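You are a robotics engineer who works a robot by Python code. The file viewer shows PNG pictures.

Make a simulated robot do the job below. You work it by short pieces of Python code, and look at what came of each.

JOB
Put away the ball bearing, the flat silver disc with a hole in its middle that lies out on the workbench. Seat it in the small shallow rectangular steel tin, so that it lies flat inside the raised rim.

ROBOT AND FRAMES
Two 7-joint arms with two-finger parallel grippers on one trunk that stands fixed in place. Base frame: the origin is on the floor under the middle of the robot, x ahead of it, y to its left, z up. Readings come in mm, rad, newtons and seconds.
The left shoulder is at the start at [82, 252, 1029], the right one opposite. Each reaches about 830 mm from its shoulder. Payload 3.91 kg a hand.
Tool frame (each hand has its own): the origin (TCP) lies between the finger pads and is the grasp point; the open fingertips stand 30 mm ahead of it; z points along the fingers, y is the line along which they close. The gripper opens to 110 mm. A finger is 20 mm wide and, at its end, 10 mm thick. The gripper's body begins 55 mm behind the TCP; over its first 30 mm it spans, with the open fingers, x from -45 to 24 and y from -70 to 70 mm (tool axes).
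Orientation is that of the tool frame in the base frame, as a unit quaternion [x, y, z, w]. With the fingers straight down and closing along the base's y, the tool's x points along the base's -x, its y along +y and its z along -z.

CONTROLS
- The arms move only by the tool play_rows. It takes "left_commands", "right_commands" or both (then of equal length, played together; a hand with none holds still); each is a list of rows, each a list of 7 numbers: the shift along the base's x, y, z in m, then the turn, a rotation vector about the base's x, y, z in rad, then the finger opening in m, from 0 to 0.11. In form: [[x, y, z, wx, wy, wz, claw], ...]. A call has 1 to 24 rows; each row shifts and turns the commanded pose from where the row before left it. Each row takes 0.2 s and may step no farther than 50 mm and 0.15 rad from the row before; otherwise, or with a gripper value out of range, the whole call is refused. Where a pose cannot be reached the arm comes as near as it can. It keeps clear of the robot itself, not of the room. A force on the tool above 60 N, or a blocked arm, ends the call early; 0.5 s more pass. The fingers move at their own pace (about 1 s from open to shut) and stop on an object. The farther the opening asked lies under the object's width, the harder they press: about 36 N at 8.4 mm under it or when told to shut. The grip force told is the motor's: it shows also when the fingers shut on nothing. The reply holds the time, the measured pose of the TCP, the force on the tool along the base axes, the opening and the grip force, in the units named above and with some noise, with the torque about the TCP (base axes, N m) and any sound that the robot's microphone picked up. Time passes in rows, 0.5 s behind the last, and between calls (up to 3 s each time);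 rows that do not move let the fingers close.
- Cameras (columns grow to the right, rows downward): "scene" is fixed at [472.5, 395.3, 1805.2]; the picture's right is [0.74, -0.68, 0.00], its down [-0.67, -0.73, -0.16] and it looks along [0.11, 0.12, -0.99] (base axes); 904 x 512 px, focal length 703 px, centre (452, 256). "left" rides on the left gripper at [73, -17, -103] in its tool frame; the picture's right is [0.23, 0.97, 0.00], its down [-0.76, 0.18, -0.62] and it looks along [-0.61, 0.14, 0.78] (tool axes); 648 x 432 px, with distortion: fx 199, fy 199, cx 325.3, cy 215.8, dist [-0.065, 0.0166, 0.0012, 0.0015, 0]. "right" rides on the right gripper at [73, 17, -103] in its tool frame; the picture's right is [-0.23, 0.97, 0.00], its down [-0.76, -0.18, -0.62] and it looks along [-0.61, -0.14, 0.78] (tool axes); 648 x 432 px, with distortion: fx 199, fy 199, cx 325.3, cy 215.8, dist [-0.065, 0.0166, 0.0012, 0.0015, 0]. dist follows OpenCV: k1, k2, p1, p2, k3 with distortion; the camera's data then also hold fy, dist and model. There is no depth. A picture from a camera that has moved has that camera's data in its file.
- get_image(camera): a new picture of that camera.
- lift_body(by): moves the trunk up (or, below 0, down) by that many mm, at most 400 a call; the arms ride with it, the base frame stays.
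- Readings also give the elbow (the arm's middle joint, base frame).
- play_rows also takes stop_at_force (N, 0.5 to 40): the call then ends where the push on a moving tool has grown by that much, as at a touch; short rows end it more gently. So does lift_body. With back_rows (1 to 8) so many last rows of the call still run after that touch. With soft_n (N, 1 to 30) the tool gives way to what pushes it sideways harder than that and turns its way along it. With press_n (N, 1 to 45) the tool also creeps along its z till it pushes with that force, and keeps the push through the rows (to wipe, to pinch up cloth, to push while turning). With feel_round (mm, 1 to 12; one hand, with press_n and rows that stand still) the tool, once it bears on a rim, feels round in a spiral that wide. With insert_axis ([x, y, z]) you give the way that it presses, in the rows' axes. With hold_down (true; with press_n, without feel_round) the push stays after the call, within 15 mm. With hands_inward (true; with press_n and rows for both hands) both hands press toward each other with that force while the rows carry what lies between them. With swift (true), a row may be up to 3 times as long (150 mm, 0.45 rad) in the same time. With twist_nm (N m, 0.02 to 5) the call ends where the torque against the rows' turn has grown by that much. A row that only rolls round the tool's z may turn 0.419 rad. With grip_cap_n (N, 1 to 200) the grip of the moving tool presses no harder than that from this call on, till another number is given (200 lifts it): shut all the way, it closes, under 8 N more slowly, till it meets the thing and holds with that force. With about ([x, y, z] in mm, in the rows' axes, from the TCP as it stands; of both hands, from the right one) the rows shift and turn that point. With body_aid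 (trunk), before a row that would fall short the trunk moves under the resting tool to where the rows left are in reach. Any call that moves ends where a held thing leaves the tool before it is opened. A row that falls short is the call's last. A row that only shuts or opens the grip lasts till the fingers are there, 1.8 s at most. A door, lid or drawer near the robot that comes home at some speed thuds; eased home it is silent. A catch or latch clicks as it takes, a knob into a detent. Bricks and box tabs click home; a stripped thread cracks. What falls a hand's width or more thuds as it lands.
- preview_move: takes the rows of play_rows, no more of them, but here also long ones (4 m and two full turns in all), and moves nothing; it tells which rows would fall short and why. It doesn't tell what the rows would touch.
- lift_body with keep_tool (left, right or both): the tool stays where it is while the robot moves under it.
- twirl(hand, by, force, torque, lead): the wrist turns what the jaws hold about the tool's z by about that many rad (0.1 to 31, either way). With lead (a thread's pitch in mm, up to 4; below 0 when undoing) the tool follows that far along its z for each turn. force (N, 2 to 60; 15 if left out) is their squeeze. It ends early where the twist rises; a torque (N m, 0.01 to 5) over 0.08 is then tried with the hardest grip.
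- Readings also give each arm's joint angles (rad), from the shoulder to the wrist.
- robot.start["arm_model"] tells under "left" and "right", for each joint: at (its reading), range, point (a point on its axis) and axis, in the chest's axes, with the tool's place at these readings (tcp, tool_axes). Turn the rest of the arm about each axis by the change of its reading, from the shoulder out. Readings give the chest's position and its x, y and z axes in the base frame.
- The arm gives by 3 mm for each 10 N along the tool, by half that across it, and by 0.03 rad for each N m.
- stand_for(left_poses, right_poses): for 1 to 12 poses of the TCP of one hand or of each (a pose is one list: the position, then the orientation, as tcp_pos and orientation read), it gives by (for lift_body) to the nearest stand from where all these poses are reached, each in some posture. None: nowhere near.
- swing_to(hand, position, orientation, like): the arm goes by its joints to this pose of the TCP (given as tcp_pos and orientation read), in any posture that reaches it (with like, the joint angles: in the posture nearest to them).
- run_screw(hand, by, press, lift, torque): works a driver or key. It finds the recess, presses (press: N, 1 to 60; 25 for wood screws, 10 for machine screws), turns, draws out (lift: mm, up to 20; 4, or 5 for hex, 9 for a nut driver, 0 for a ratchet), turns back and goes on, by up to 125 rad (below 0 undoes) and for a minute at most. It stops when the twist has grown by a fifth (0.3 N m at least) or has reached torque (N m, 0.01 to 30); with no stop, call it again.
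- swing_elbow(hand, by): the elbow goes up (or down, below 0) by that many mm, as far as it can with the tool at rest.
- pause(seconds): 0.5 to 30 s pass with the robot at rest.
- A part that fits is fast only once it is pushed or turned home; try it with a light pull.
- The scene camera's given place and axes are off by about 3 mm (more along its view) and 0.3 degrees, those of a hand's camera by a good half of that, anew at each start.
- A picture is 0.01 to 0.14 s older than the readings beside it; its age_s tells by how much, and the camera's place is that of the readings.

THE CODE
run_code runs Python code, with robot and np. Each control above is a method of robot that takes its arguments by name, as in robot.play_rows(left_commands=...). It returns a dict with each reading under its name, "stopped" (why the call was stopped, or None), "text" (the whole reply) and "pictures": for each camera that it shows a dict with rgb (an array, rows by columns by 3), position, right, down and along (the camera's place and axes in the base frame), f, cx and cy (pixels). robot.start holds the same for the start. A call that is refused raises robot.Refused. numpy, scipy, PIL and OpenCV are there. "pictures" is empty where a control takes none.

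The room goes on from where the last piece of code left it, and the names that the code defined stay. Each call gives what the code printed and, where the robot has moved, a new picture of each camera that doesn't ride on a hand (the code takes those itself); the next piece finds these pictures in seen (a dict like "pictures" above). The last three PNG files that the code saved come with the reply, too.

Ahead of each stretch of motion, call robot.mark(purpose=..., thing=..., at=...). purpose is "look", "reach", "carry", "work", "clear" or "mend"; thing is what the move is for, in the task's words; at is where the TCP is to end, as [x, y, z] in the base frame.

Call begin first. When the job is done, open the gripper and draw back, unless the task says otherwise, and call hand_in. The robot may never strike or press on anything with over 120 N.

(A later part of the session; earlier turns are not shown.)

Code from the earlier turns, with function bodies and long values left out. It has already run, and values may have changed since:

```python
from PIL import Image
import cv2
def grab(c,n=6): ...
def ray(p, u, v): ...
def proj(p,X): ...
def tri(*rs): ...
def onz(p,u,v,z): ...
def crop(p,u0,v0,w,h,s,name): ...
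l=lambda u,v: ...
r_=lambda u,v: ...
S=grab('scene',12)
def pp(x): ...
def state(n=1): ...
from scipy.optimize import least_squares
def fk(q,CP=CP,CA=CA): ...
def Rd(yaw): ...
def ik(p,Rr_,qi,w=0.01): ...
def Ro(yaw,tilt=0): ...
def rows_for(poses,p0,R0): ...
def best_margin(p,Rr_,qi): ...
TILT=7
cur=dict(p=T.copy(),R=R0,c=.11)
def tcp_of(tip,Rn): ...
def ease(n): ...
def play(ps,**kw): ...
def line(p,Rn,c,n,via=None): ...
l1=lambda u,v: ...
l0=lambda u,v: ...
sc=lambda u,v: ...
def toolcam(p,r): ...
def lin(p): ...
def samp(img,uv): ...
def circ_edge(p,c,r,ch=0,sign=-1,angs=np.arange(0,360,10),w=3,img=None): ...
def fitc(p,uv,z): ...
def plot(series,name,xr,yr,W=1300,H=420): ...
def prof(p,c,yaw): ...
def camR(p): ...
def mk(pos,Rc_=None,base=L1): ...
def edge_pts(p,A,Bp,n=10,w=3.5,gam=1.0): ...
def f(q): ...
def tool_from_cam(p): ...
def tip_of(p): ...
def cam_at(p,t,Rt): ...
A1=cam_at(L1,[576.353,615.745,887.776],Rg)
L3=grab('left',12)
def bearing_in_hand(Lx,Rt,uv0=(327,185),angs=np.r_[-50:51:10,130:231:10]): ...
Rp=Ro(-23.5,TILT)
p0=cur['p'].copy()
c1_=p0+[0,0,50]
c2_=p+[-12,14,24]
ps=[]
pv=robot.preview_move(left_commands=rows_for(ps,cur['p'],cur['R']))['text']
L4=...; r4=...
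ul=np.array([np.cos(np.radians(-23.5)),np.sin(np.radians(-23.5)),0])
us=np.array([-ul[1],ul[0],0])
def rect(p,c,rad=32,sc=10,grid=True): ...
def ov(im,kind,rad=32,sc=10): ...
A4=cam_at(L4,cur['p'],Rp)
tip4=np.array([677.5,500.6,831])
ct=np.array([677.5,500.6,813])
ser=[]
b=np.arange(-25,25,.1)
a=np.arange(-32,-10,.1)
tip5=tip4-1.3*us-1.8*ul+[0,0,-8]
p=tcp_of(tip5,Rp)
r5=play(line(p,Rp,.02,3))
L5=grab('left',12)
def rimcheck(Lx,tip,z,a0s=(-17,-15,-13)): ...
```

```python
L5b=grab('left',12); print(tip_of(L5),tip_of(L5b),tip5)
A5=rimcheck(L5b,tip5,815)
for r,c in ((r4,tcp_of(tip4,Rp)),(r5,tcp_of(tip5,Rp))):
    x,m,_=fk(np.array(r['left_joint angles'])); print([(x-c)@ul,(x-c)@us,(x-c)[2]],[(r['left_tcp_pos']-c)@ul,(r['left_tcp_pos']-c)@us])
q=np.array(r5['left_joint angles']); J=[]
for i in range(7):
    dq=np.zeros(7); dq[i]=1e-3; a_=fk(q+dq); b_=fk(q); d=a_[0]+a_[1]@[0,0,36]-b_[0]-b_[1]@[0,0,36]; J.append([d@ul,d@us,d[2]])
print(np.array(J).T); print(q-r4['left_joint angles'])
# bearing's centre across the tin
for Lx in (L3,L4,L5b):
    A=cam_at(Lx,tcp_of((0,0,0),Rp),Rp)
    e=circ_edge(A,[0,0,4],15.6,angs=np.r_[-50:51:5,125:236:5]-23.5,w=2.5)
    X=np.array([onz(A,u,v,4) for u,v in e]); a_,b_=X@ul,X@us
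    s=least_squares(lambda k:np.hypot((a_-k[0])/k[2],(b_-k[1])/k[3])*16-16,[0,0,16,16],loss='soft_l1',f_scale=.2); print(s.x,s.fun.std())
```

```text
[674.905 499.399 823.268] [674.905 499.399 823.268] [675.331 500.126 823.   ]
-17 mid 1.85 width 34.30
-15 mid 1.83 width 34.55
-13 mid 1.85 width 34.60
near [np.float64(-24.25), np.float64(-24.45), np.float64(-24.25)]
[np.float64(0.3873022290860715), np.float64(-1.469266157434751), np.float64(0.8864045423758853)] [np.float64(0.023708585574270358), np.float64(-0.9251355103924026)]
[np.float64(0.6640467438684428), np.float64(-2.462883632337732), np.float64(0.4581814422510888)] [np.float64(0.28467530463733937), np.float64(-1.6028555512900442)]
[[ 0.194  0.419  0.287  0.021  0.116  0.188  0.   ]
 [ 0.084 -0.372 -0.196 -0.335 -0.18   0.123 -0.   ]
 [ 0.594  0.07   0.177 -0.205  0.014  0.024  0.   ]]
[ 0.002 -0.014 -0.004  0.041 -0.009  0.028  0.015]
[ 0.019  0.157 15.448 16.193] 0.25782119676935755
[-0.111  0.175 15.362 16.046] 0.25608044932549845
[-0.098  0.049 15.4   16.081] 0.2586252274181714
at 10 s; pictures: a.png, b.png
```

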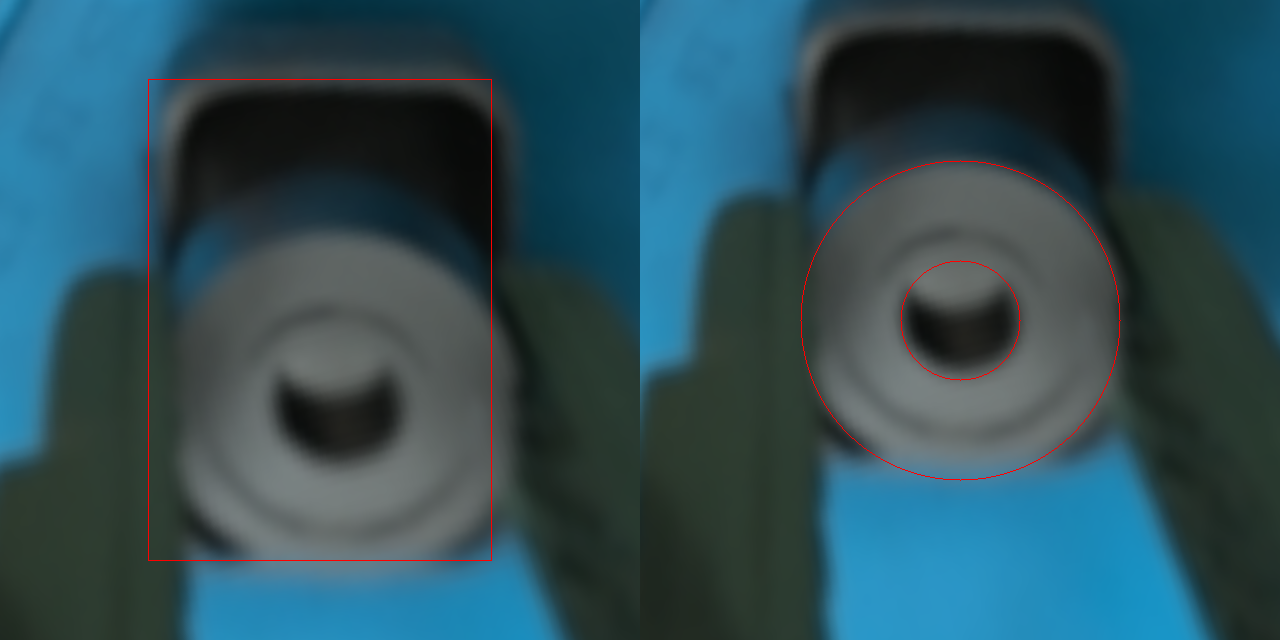

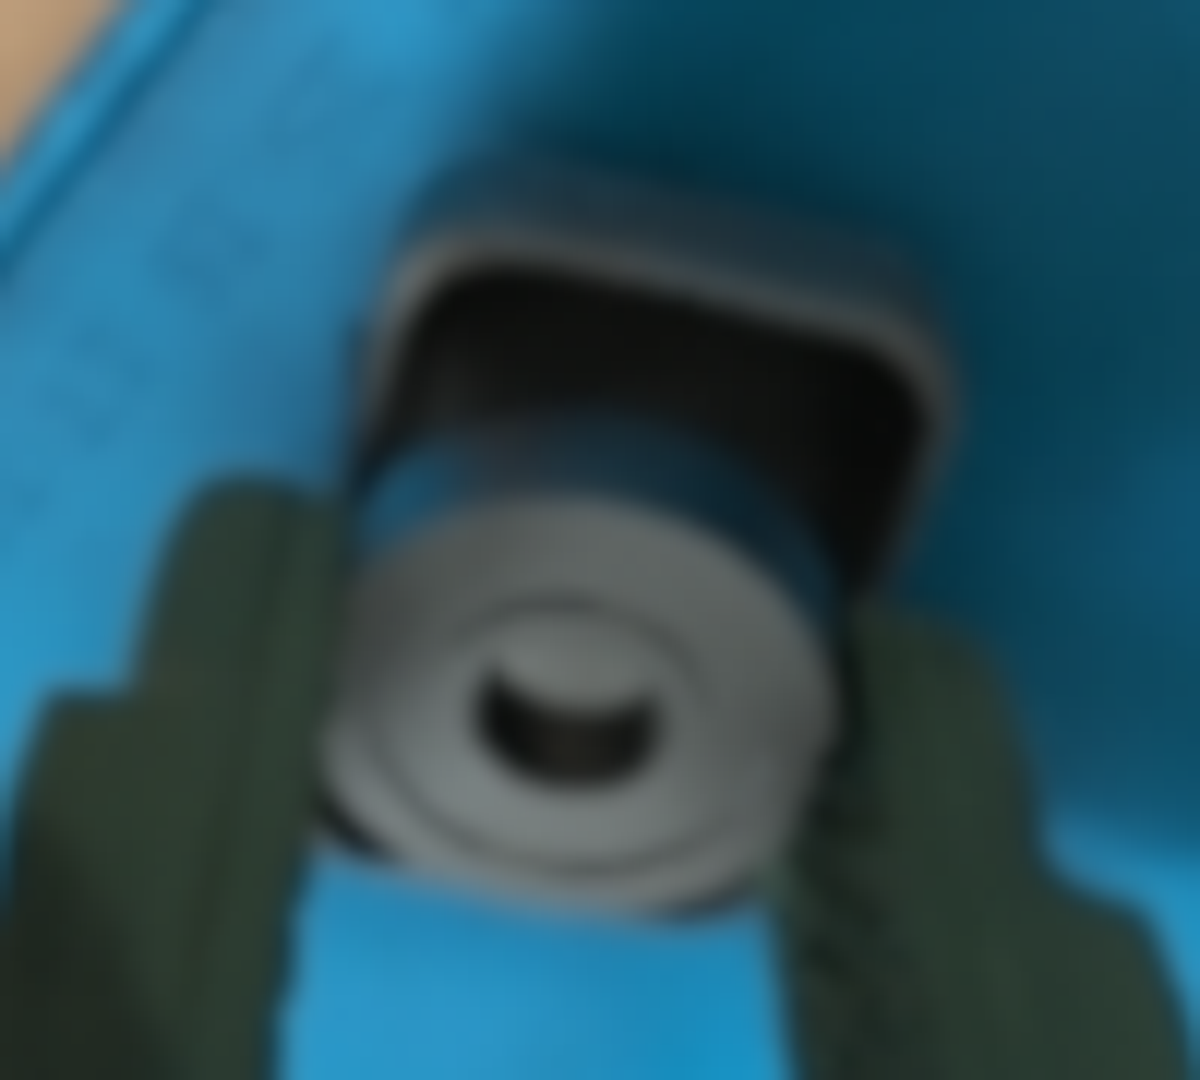

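```python
tip6=tip5+1.5*us-1.6*ul+[0,0,-.8]; p=tcp_of(tip6,Rp)
robot.mark(purpose='carry',thing='ball bearing',at=[float(x) for x in p])
r6=play(line(p,Rp,.02,2))
L6=grab('left',12); A6=rimcheck(L6,tip6,815)
```

```text
t: 11.0
left_tcp_pos: [670.8, 503.1, 850.2]
left_orientation: [0.203, 0.977, -0.011, 0.061]
left_ft_force: [0.4, -0.1, 0.8]
left_torque: [0.01, -0.01, -0.02]
left_finger_gap: 29.4
left_grip_force: 16.4
left_joint angles: [-0.693, 2.478, 0.728, 0.672, 2.309, -1.26, -0.585]
left_elbow: [351.5, 442.3, 1082.6]
left joints allow a turn about the tool's z of: [2.443, -3.665]
trunk travel left (down, up): [-290.0, 225.0]
chest position: [65.9, -0.9, 1040.8]
chest axes: [[0.8276, 0.0, -0.5614], [0.0, 1.0, 0.0], [0.5614, 0.0, 0.8276]] 
stopped None
cmd [671.109 503.597 851.976] rot err deg [ 0.13  -0.172  0.036]
-17 mid -0.92 width 33.45
-15 mid -0.90 width 34.40
-13 mid -0.90 width 34.90
near [np.float64(-22.15), np.float64(-22.05), np.float64(-22.05)]
at 11 s; pictures: scene, a.png, b.png
```

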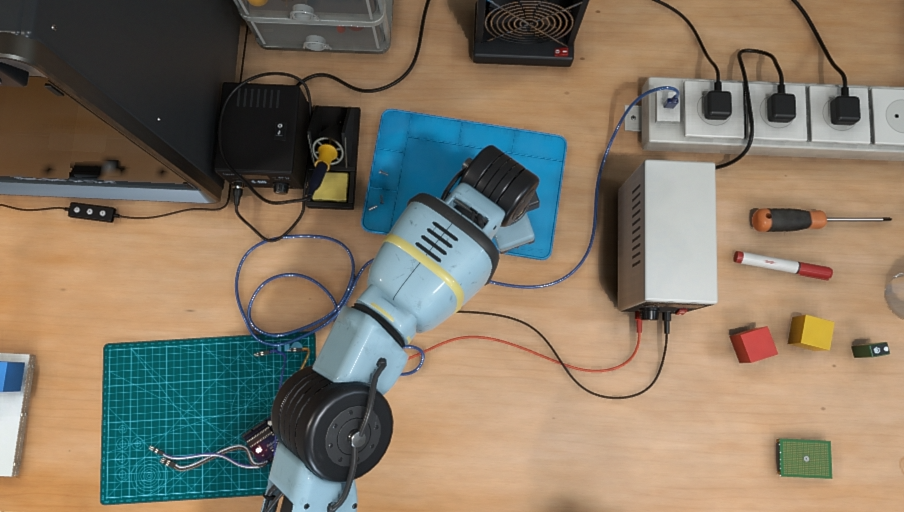

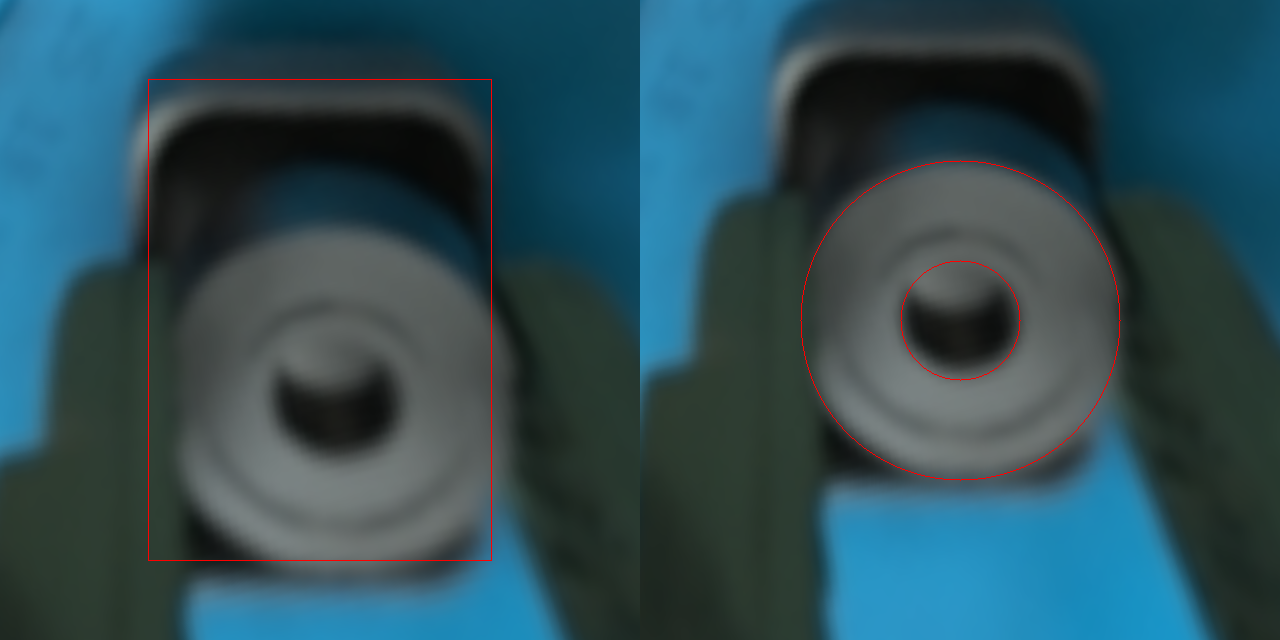

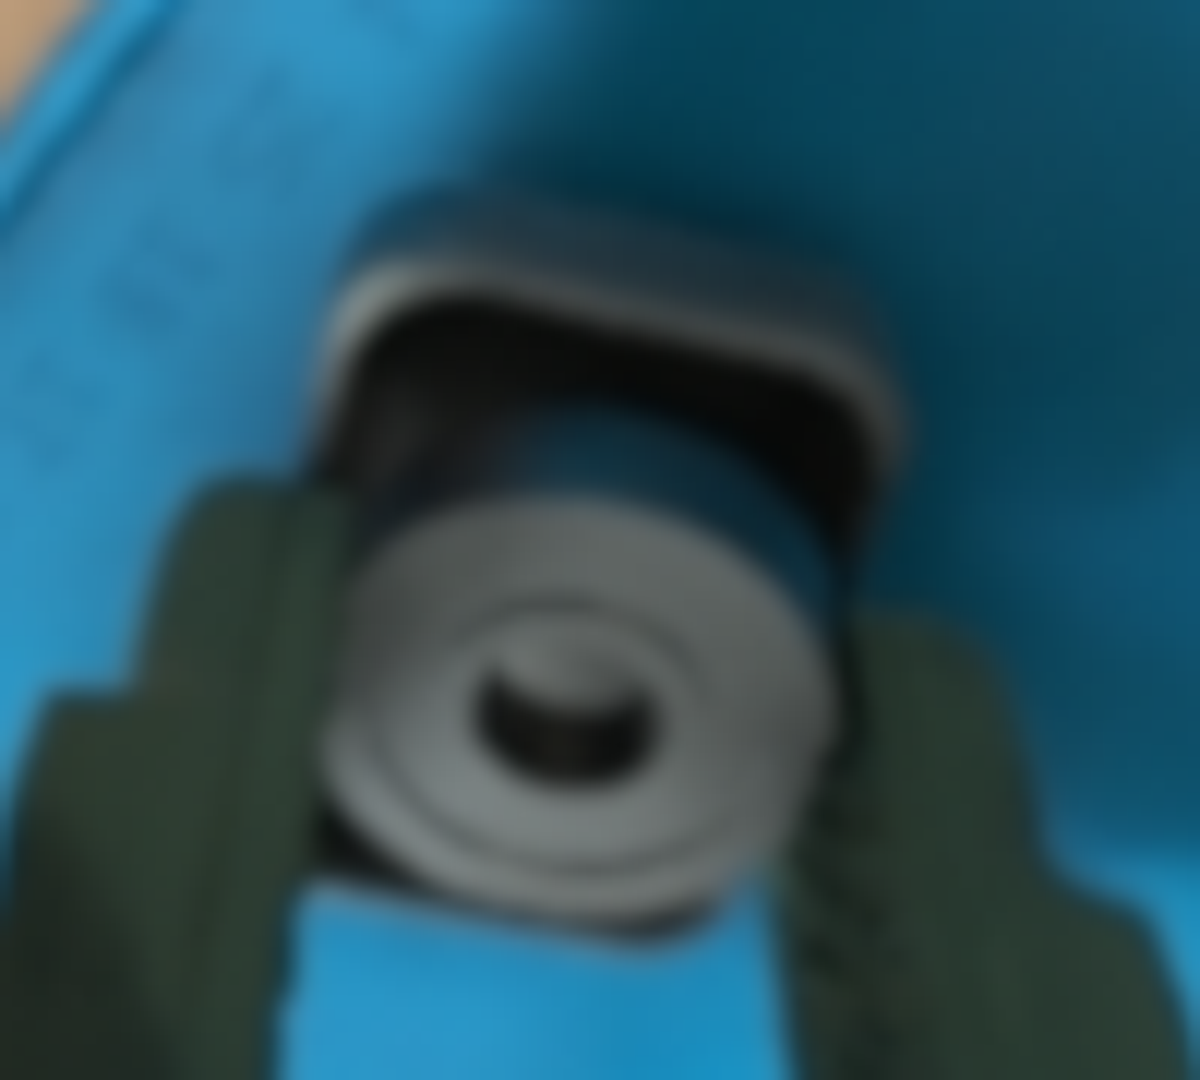

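```python
tip7=tip6-.75*us; p=tcp_of(tip7,Rp)
robot.mark(purpose='carry',thing='ball bearing',at=[float(x) for x in p])
r7=play(line(p,Rp,.02,3))
L7=grab('left',12); A7=rimcheck(L7,tip7,815.5,(-15,-14,-13))
```

```text
t: 12.1
left_tcp_pos: [671.1, 502.1, 852.3]
left_orientation: [0.203, 0.977, -0.012, 0.061]
left_ft_force: [0.3, -0.5, -1.0]
left_torque: [-0.01, -0.01, 0.03]
left_finger_gap: 29.4
left_grip_force: 16.0
left_joint angles: [-0.689, 2.48, 0.728, 0.677, 2.307, -1.26, -0.581]
left_elbow: [352.8, 439.9, 1083.7]
left joints allow a turn about the tool's z of: [2.443, -3.665]
trunk travel left (down, up): [-290.0, 225.0]
chest position: [65.8, -0.9, 1040.8]
chest axes: [[0.8276, 0.0, -0.5614], [0.0, 1.0, 0.0], [0.5614, 0.0, 0.8276]] 
stopped None
cmd [670.81  502.909 851.976] rot err deg [ 0.018 -0.149  0.029]
-15 mid 0.10 width 34.40
-14 mid 0.08 width 34.45
-13 mid 0.05 width 34.40
near [np.float64(-23.5), np.float64(-23.45), np.float64(-23.4)]
at 12 s; pictures: scene, a.png, b.png
```

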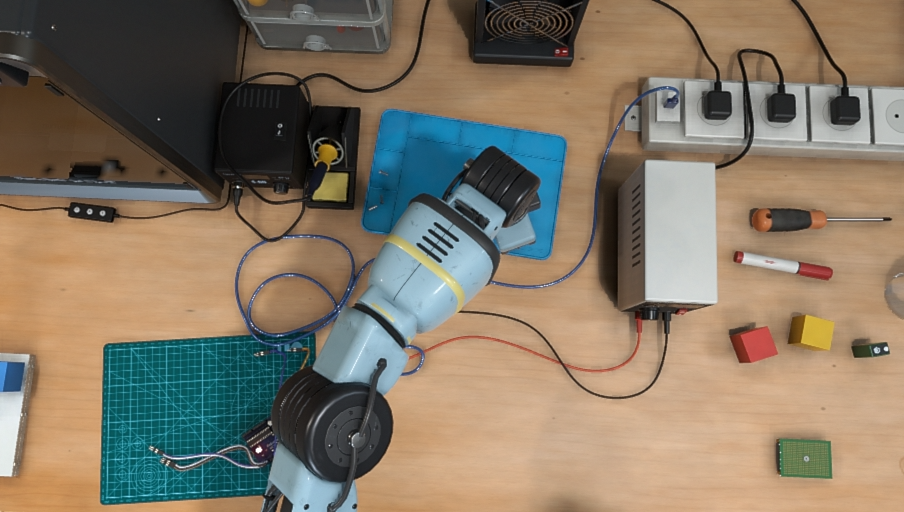

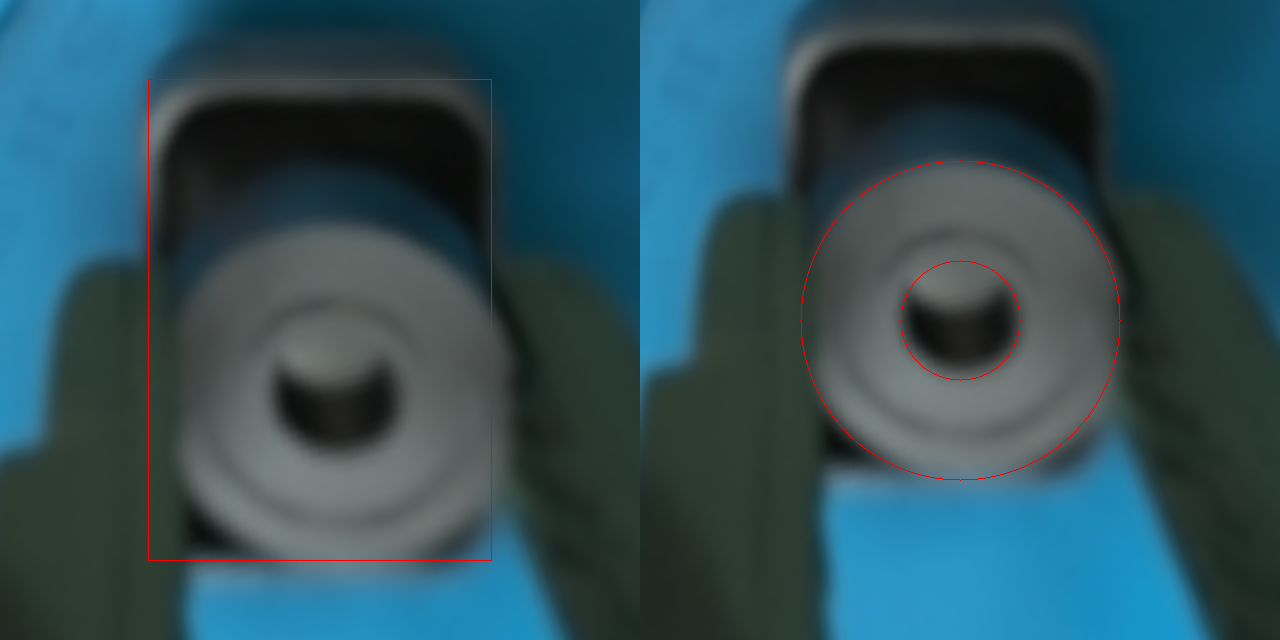

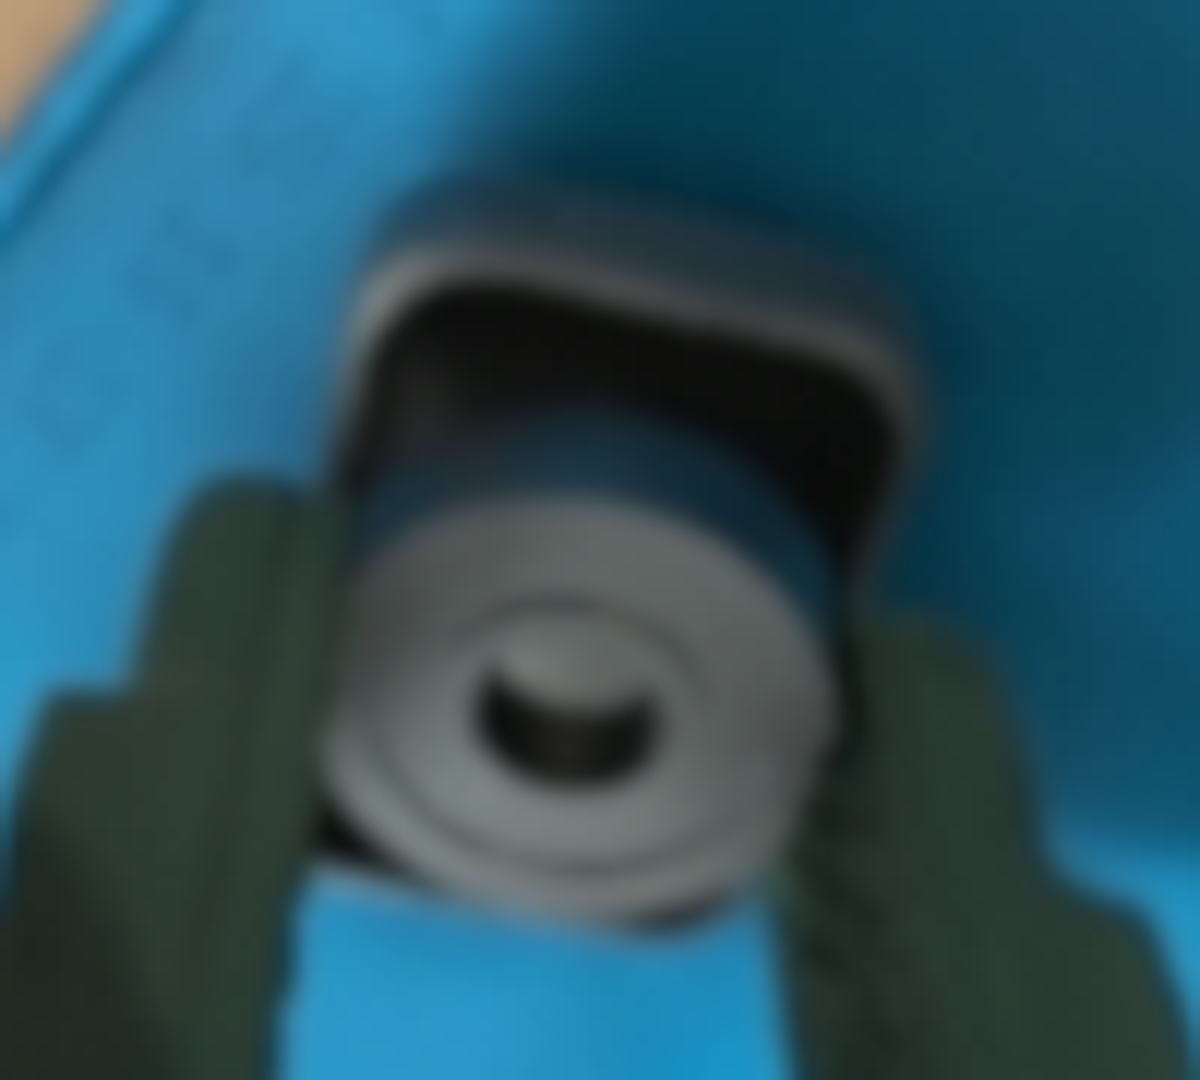

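```python
tip8=tip7+[0,0,-6.3]; p=tcp_of(tip8,Rp); p0=cur['p'].copy()
robot.mark(purpose='carry',thing='ball bearing',at=[float(x) for x in p])
r8=play([(p0+(p-p0)*k/9,Rp,.02) for k in range(1,10)],stop_at_force=2.5)
L8=grab('left',12); tm=np.array(r8['left_tcp_pos'])+Rp.apply([0,0,30]); print(tm,tip_of(L8)); A8=rimcheck(L8,tm,815.5,(-15,-14,-13))
```

```text
t: 14.5
left_tcp_pos: [669.6, 503.3, 847.8]
left_orientation: [0.203, 0.977, -0.012, 0.061]
left_ft_force: [0.3, 0.5, 0.6]
left_torque: [-0.01, -0.01, 0.0]
left_finger_gap: 29.4
left_grip_force: 16.1
left_joint angles: [-0.695, 2.477, 0.728, 0.682, 2.306, -1.253, -0.581]
left_elbow: [351.1, 438.2, 1083.2]
left joints allow a turn about the tool's z of: [2.443, -3.665]
trunk travel left (down, up): [-290.0, 225.0]
chest position: [65.8, -0.9, 1040.8]
chest axes: [[0.8276, 0.0, -0.5613], [0.0, 1.0, 0.0], [0.5613, 0.0, 0.8276]]
stopped in row 9 (left hand): the force on the tool changed by as much as was asked; the commanded pose now lies on the row's line, as far along as the tool got 
stopped stopped in row 9 (left hand): the force on the tool changed by as much as was asked; the commanded pose now lies on the row's line, as far along as the tool got
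cmd [670.81  502.909 845.676] rot err deg [ 0.018 -0.149  0.029]
[672.953 501.842 818.024] [673.608 502.784 818.014]
-15 mid -0.35 width 34.20
-14 mid -0.35 width 34.40
-13 mid -0.32 width 34.45
near [np.float64(-22.8), np.float64(-22.75), np.float64(-22.75)]
at 15 s; pictures: scene, a.png, b.png
```

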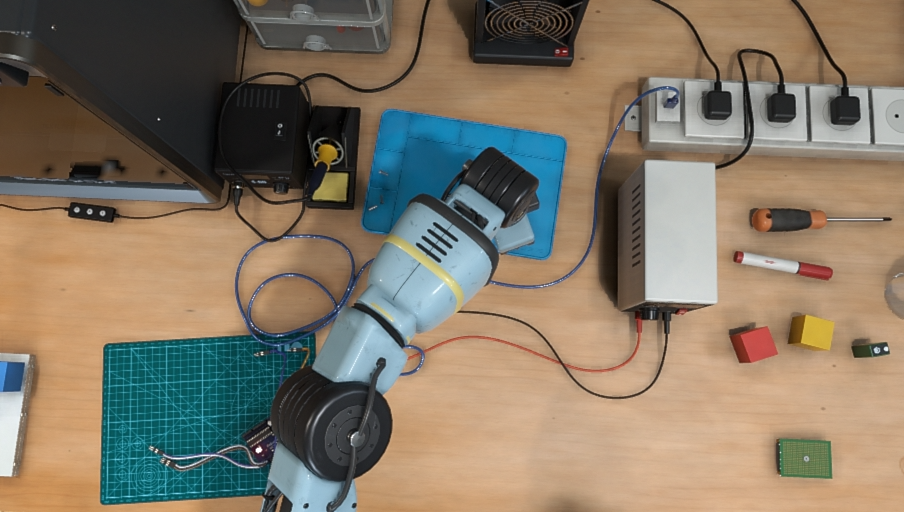

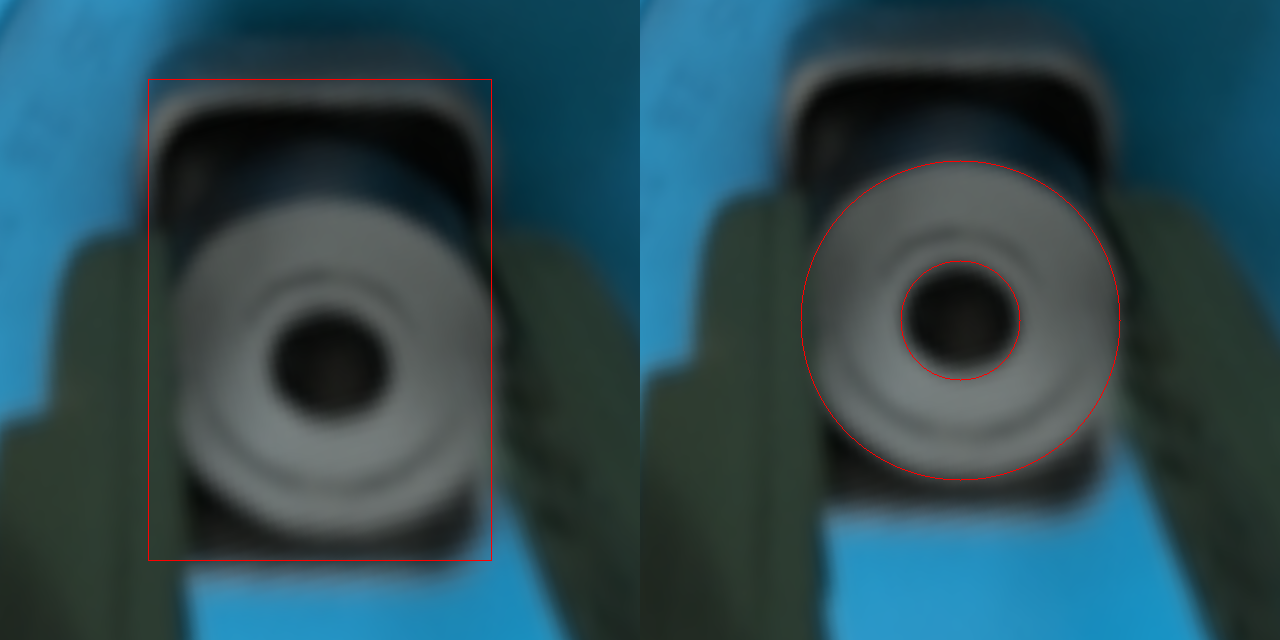

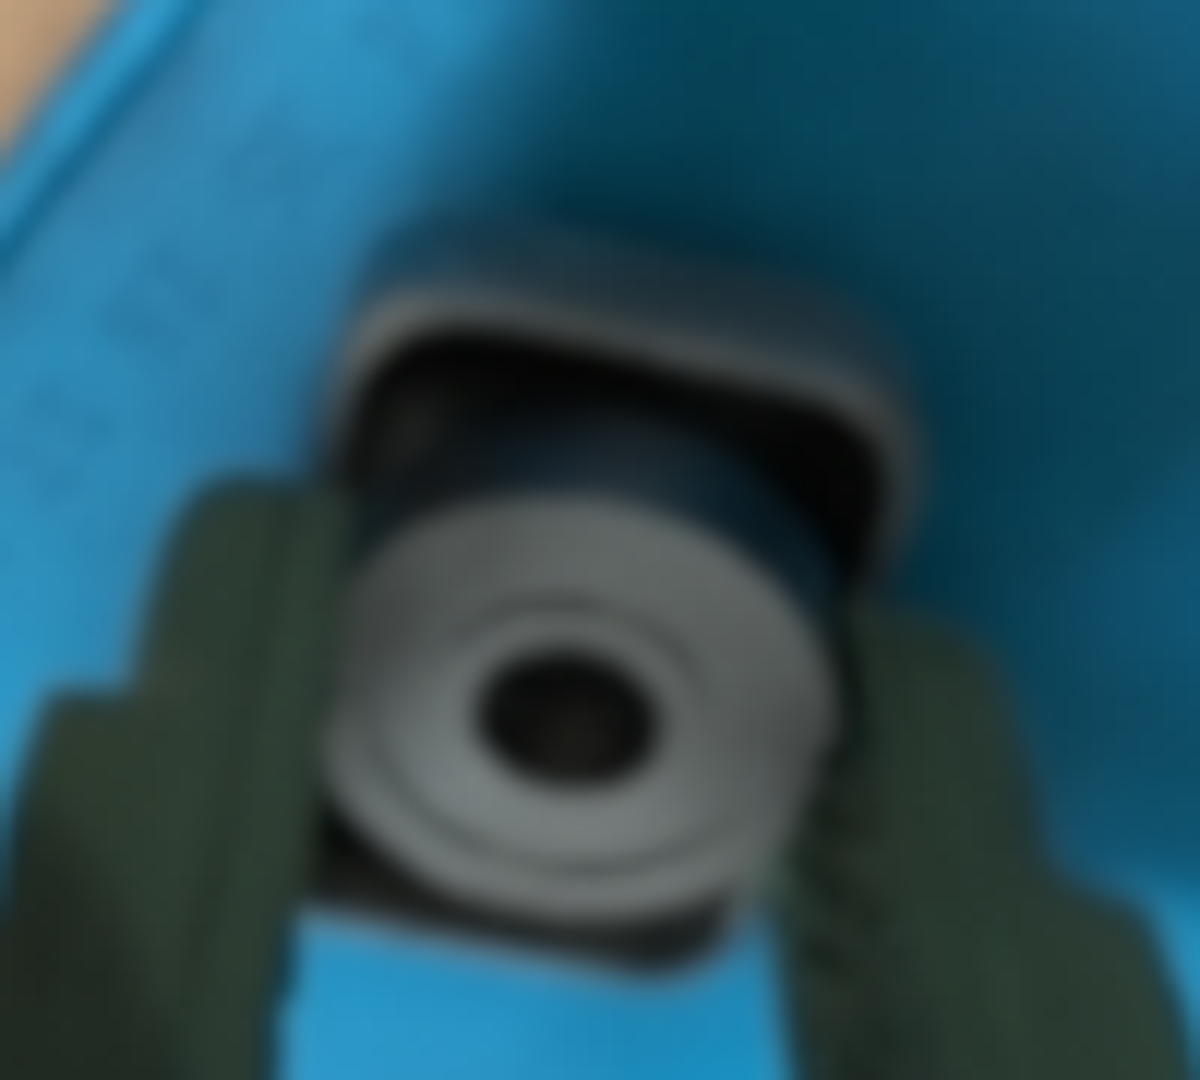

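```python
ser=[]
a=np.arange(-32,32,.05)
for n,A,c in (('hand',A8,np.r_[tm[:2],816]),('scene',S,onz(S,482+535/22-.5,200+477/22-.5,816))):
    ys=[np.mean([samp(A['rgb'][...,k].astype(float),proj(A,c+b0*us+np.outer(a,ul))) for b0 in np.arange(-9,9.1,.5)],0) for k in range(3)]; ser.append((a,ys))
    y=ys[0]; m1=(a<-22)&(a>-27); m2=(a>22.5)&(a<28); print(n,a[m1][y[m1].argmax()],a[m2][y[m2].argmax()])
plot(ser,'a.png',(-32,32),(0,200))
```

```text
hand -23.049999999999873 25.400000000000816
scene -23.799999999999883 24.250000000000796
at 15 s; pictures: a.png
```

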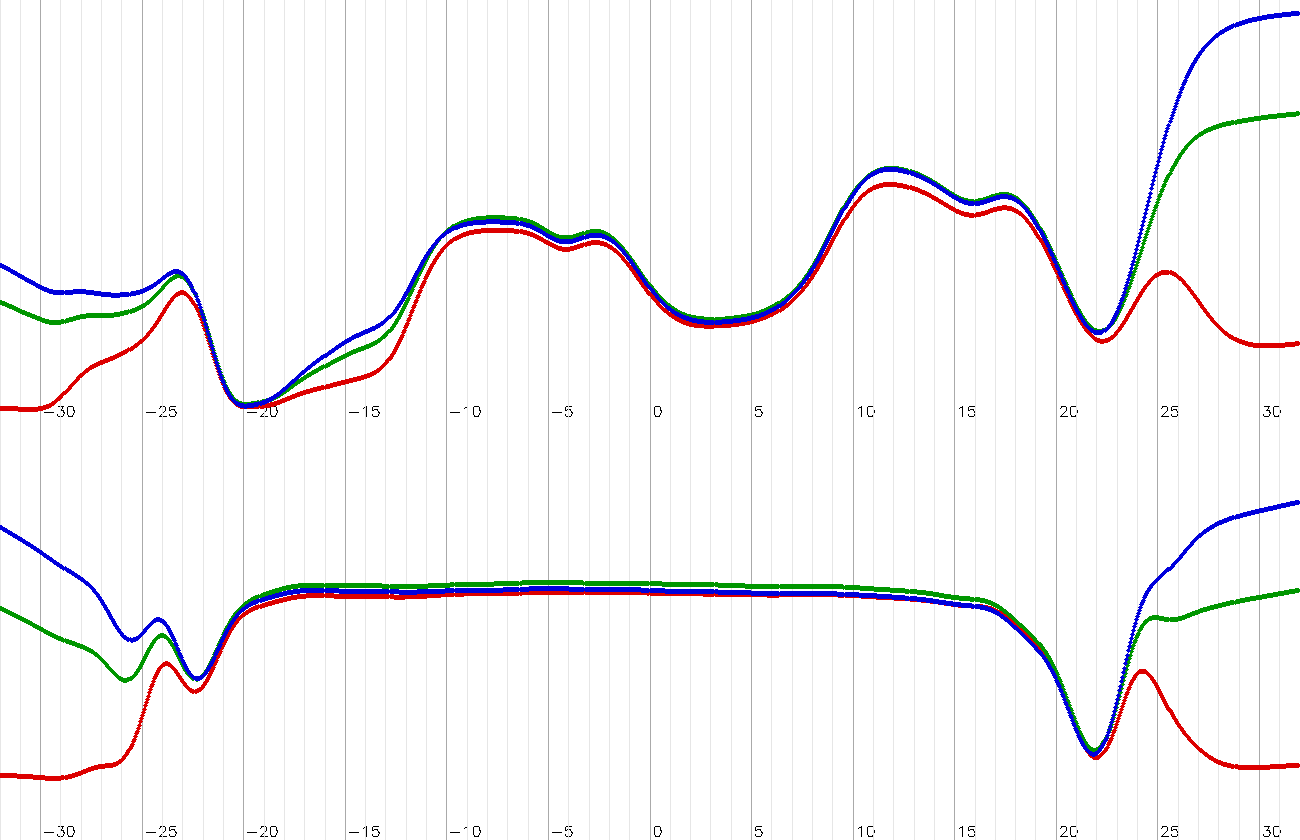

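```python
cur['p']=np.r_[cur['p'][:2],847.6]
p=cur['p']+[0,0,.6]
robot.mark(purpose='clear',thing='ball bearing',at=[float(x) for x in p])
r9=play([(p,Rp,.033),(p,Rp,.039)])
L9=grab('left',12); tm=np.array(r9['left_tcp_pos'])+Rp.apply([0,0,30]); print(tm); A9=rimcheck(L9,tm,816.3,(-15,-14,-13))
```

```text
t: 15.3
left_tcp_pos: [669.6, 503.3, 847.7]
left_orientation: [0.203, 0.977, -0.012, 0.06]
left_ft_force: [-0.2, -0.1, -0.1]
left_torque: [0.03, -0.03, 0.0]
left_finger_gap: 39.1
left_grip_force: 0.1
left_joint angles: [-0.695, 2.477, 0.728, 0.682, 2.306, -1.253, -0.581]
left_elbow: [351.1, 438.2, 1083.2]
left joints allow a turn about the tool's z of: [2.443, -3.665]
trunk travel left (down, up): [-290.0, 225.0]
chest position: [65.9, -0.9, 1040.8]
chest axes: [[0.8276, 0.0, -0.5614], [0.0, 1.0, 0.0], [0.5614, 0.0, 0.8276]] 
stopped None
cmd [670.81  502.909 848.2  ] rot err deg [ 0.041 -0.037  0.028]
[672.953 501.842 817.924]
-15 mid -0.47 width 34.05
-14 mid -0.35 width 34.20
-13 mid -0.27 width 34.25
near [np.float64(-23.05), np.float64(-23.0), np.float64(-23.05)]
at 15 s; pictures: scene, a.png, b.png
```

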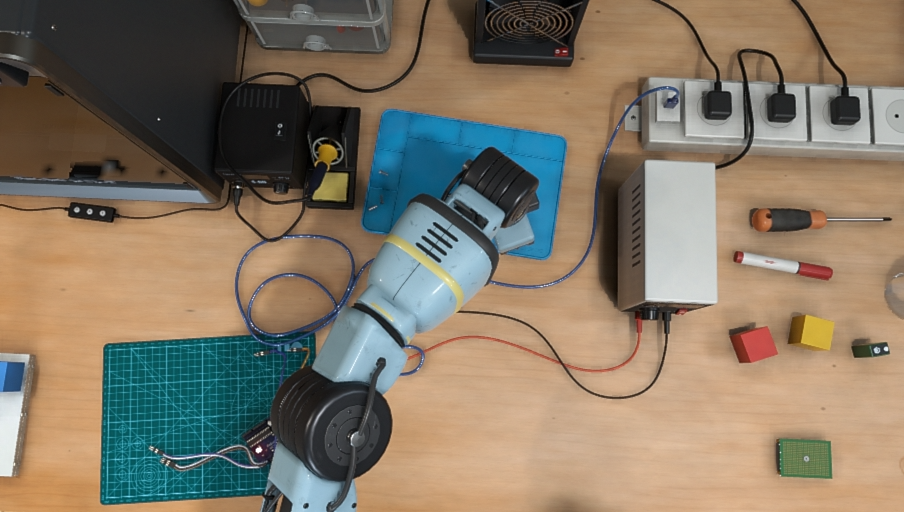

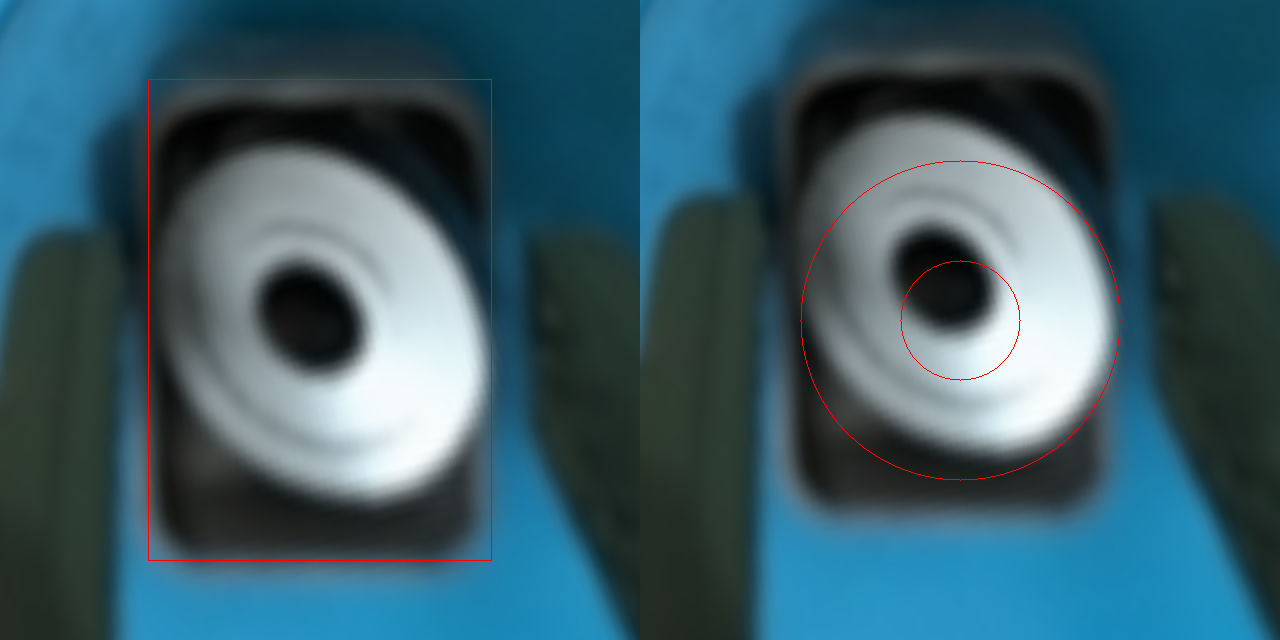

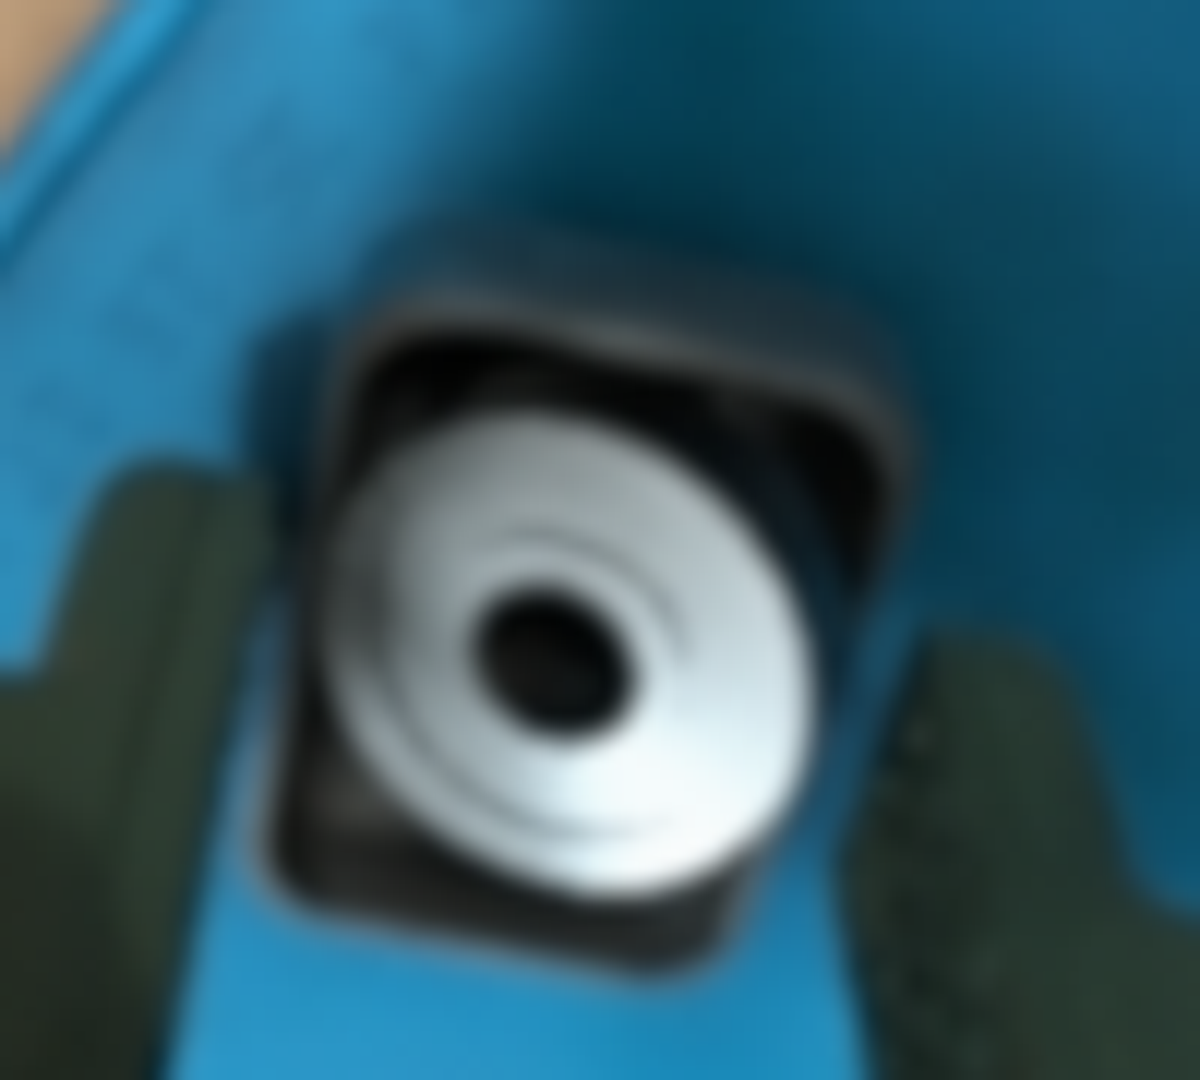

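```python
L9=grab('left',12); A9=cam_at(L9,tcp_of(tm,Rp),Rp)
def radial_edges(p,uv0,r0,r1,sign,angs=np.arange(0,360,6),gam=2.2):
    img=(p['rgb'][...,0]/255.)**gam; out=[]
    for t in np.radians(angs):
        U=np.array(uv0)+np.outer(np.arange(r0,r1,.05),[np.cos(t),np.sin(t)]); g=sign*np.gradient(samp(img,U)); i=g.argmax()
        wt=np.clip(g-.6*g.max(),0,None)*(abs(np.arange(len(g))-i)<40); out.append((U*wt[:,None]).sum(0)/wt.sum())
    return np.array(out)
def fit_disc(A,e,h,org):
    def f(k):
        c=org+k[0]*ul+k[1]*us+[0,0,k[2]]; n=np.array([0,0,1.])+k[3]*ul+k[4]*us; n/=np.linalg.norm(n); res=[]
        for U,rr in ((e,16-k[5]),(h,6+k[5])):
            for o,d in U: res.append(np.linalg.norm(o+d*((c-o)@n)/(d@n)-c)-rr)
        return np.r_[res,k[5]]
    e=[ray(A,*u) for u in e]; h=[ray(A,*u) for u in h]
    s=least_squares(f,[0,0,0,0,-.1,0],loss='soft_l1',f_scale=.15); k=s.x
    print('a,b,z',k[:3],'normal lean a,b deg',np.degrees(np.arctan(k[3:5])),'bias',k[5],'res',np.median(abs(s.fun))); return k
uv0=(280+555/12-.5,125+662/12-.5)
e=radial_edges(L9,uv0,15,26,-1); h=radial_edges(L9,uv0,3,11,1)
org=np.r_[tm[:2],816.3]
k9=fit_disc(A9,e,h,org)
im=np.array(Image.fromarray((255*(L9['rgb'][135:215,285:370]/255.)**.55).astype(np.uint8)).resize((85*14,80*14),Image.BICUBIC))
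Image.fromarray(im).save('b.png')
c=org+k9[0]*ul+k9[1]*us+[0,0,k9[2]]; n=np.array([0,0,1.])+k9[3]*ul+k9[4]*us; n/=np.linalg.norm(n); e1=np.cross(us,n); e1/=np.linalg.norm(e1); e2=np.cross(n,e1)
t=np.radians(np.arange(0,360,5))
for dz,col in ((0,(255,0,0)),(-10,(255,255,0))):
    X=c+dz*n+16*(np.outer(np.cos(t),e1)+np.outer(np.sin(t),e2)); cv2.polylines(im,[((proj(A9,X)+.5-[285,135])*14).astype(np.int32)],True,col,1)
    Y=X-org; 
    for i in ((Y@us).argmin(),(Y@us).argmax()): print(dz,np.array([Y[i]@ul,Y[i]@us,Y[i][2]]))
Image.fromarray(im).save('a.png')
```

```text
a,b,z [-0.426 -0.918  0.53 ] normal lean a,b deg [ -1.483 -20.49 ] bias -0.05780103977520808 res 0.07498162910022099
0 [ -0.281 -15.906  -5.067]
0 [-0.571 14.07   6.127]
-10 [ -0.038 -12.407 -14.431]
-10 [-0.328 17.57  -3.237]
at 15 s; pictures: b.png, a.png
```

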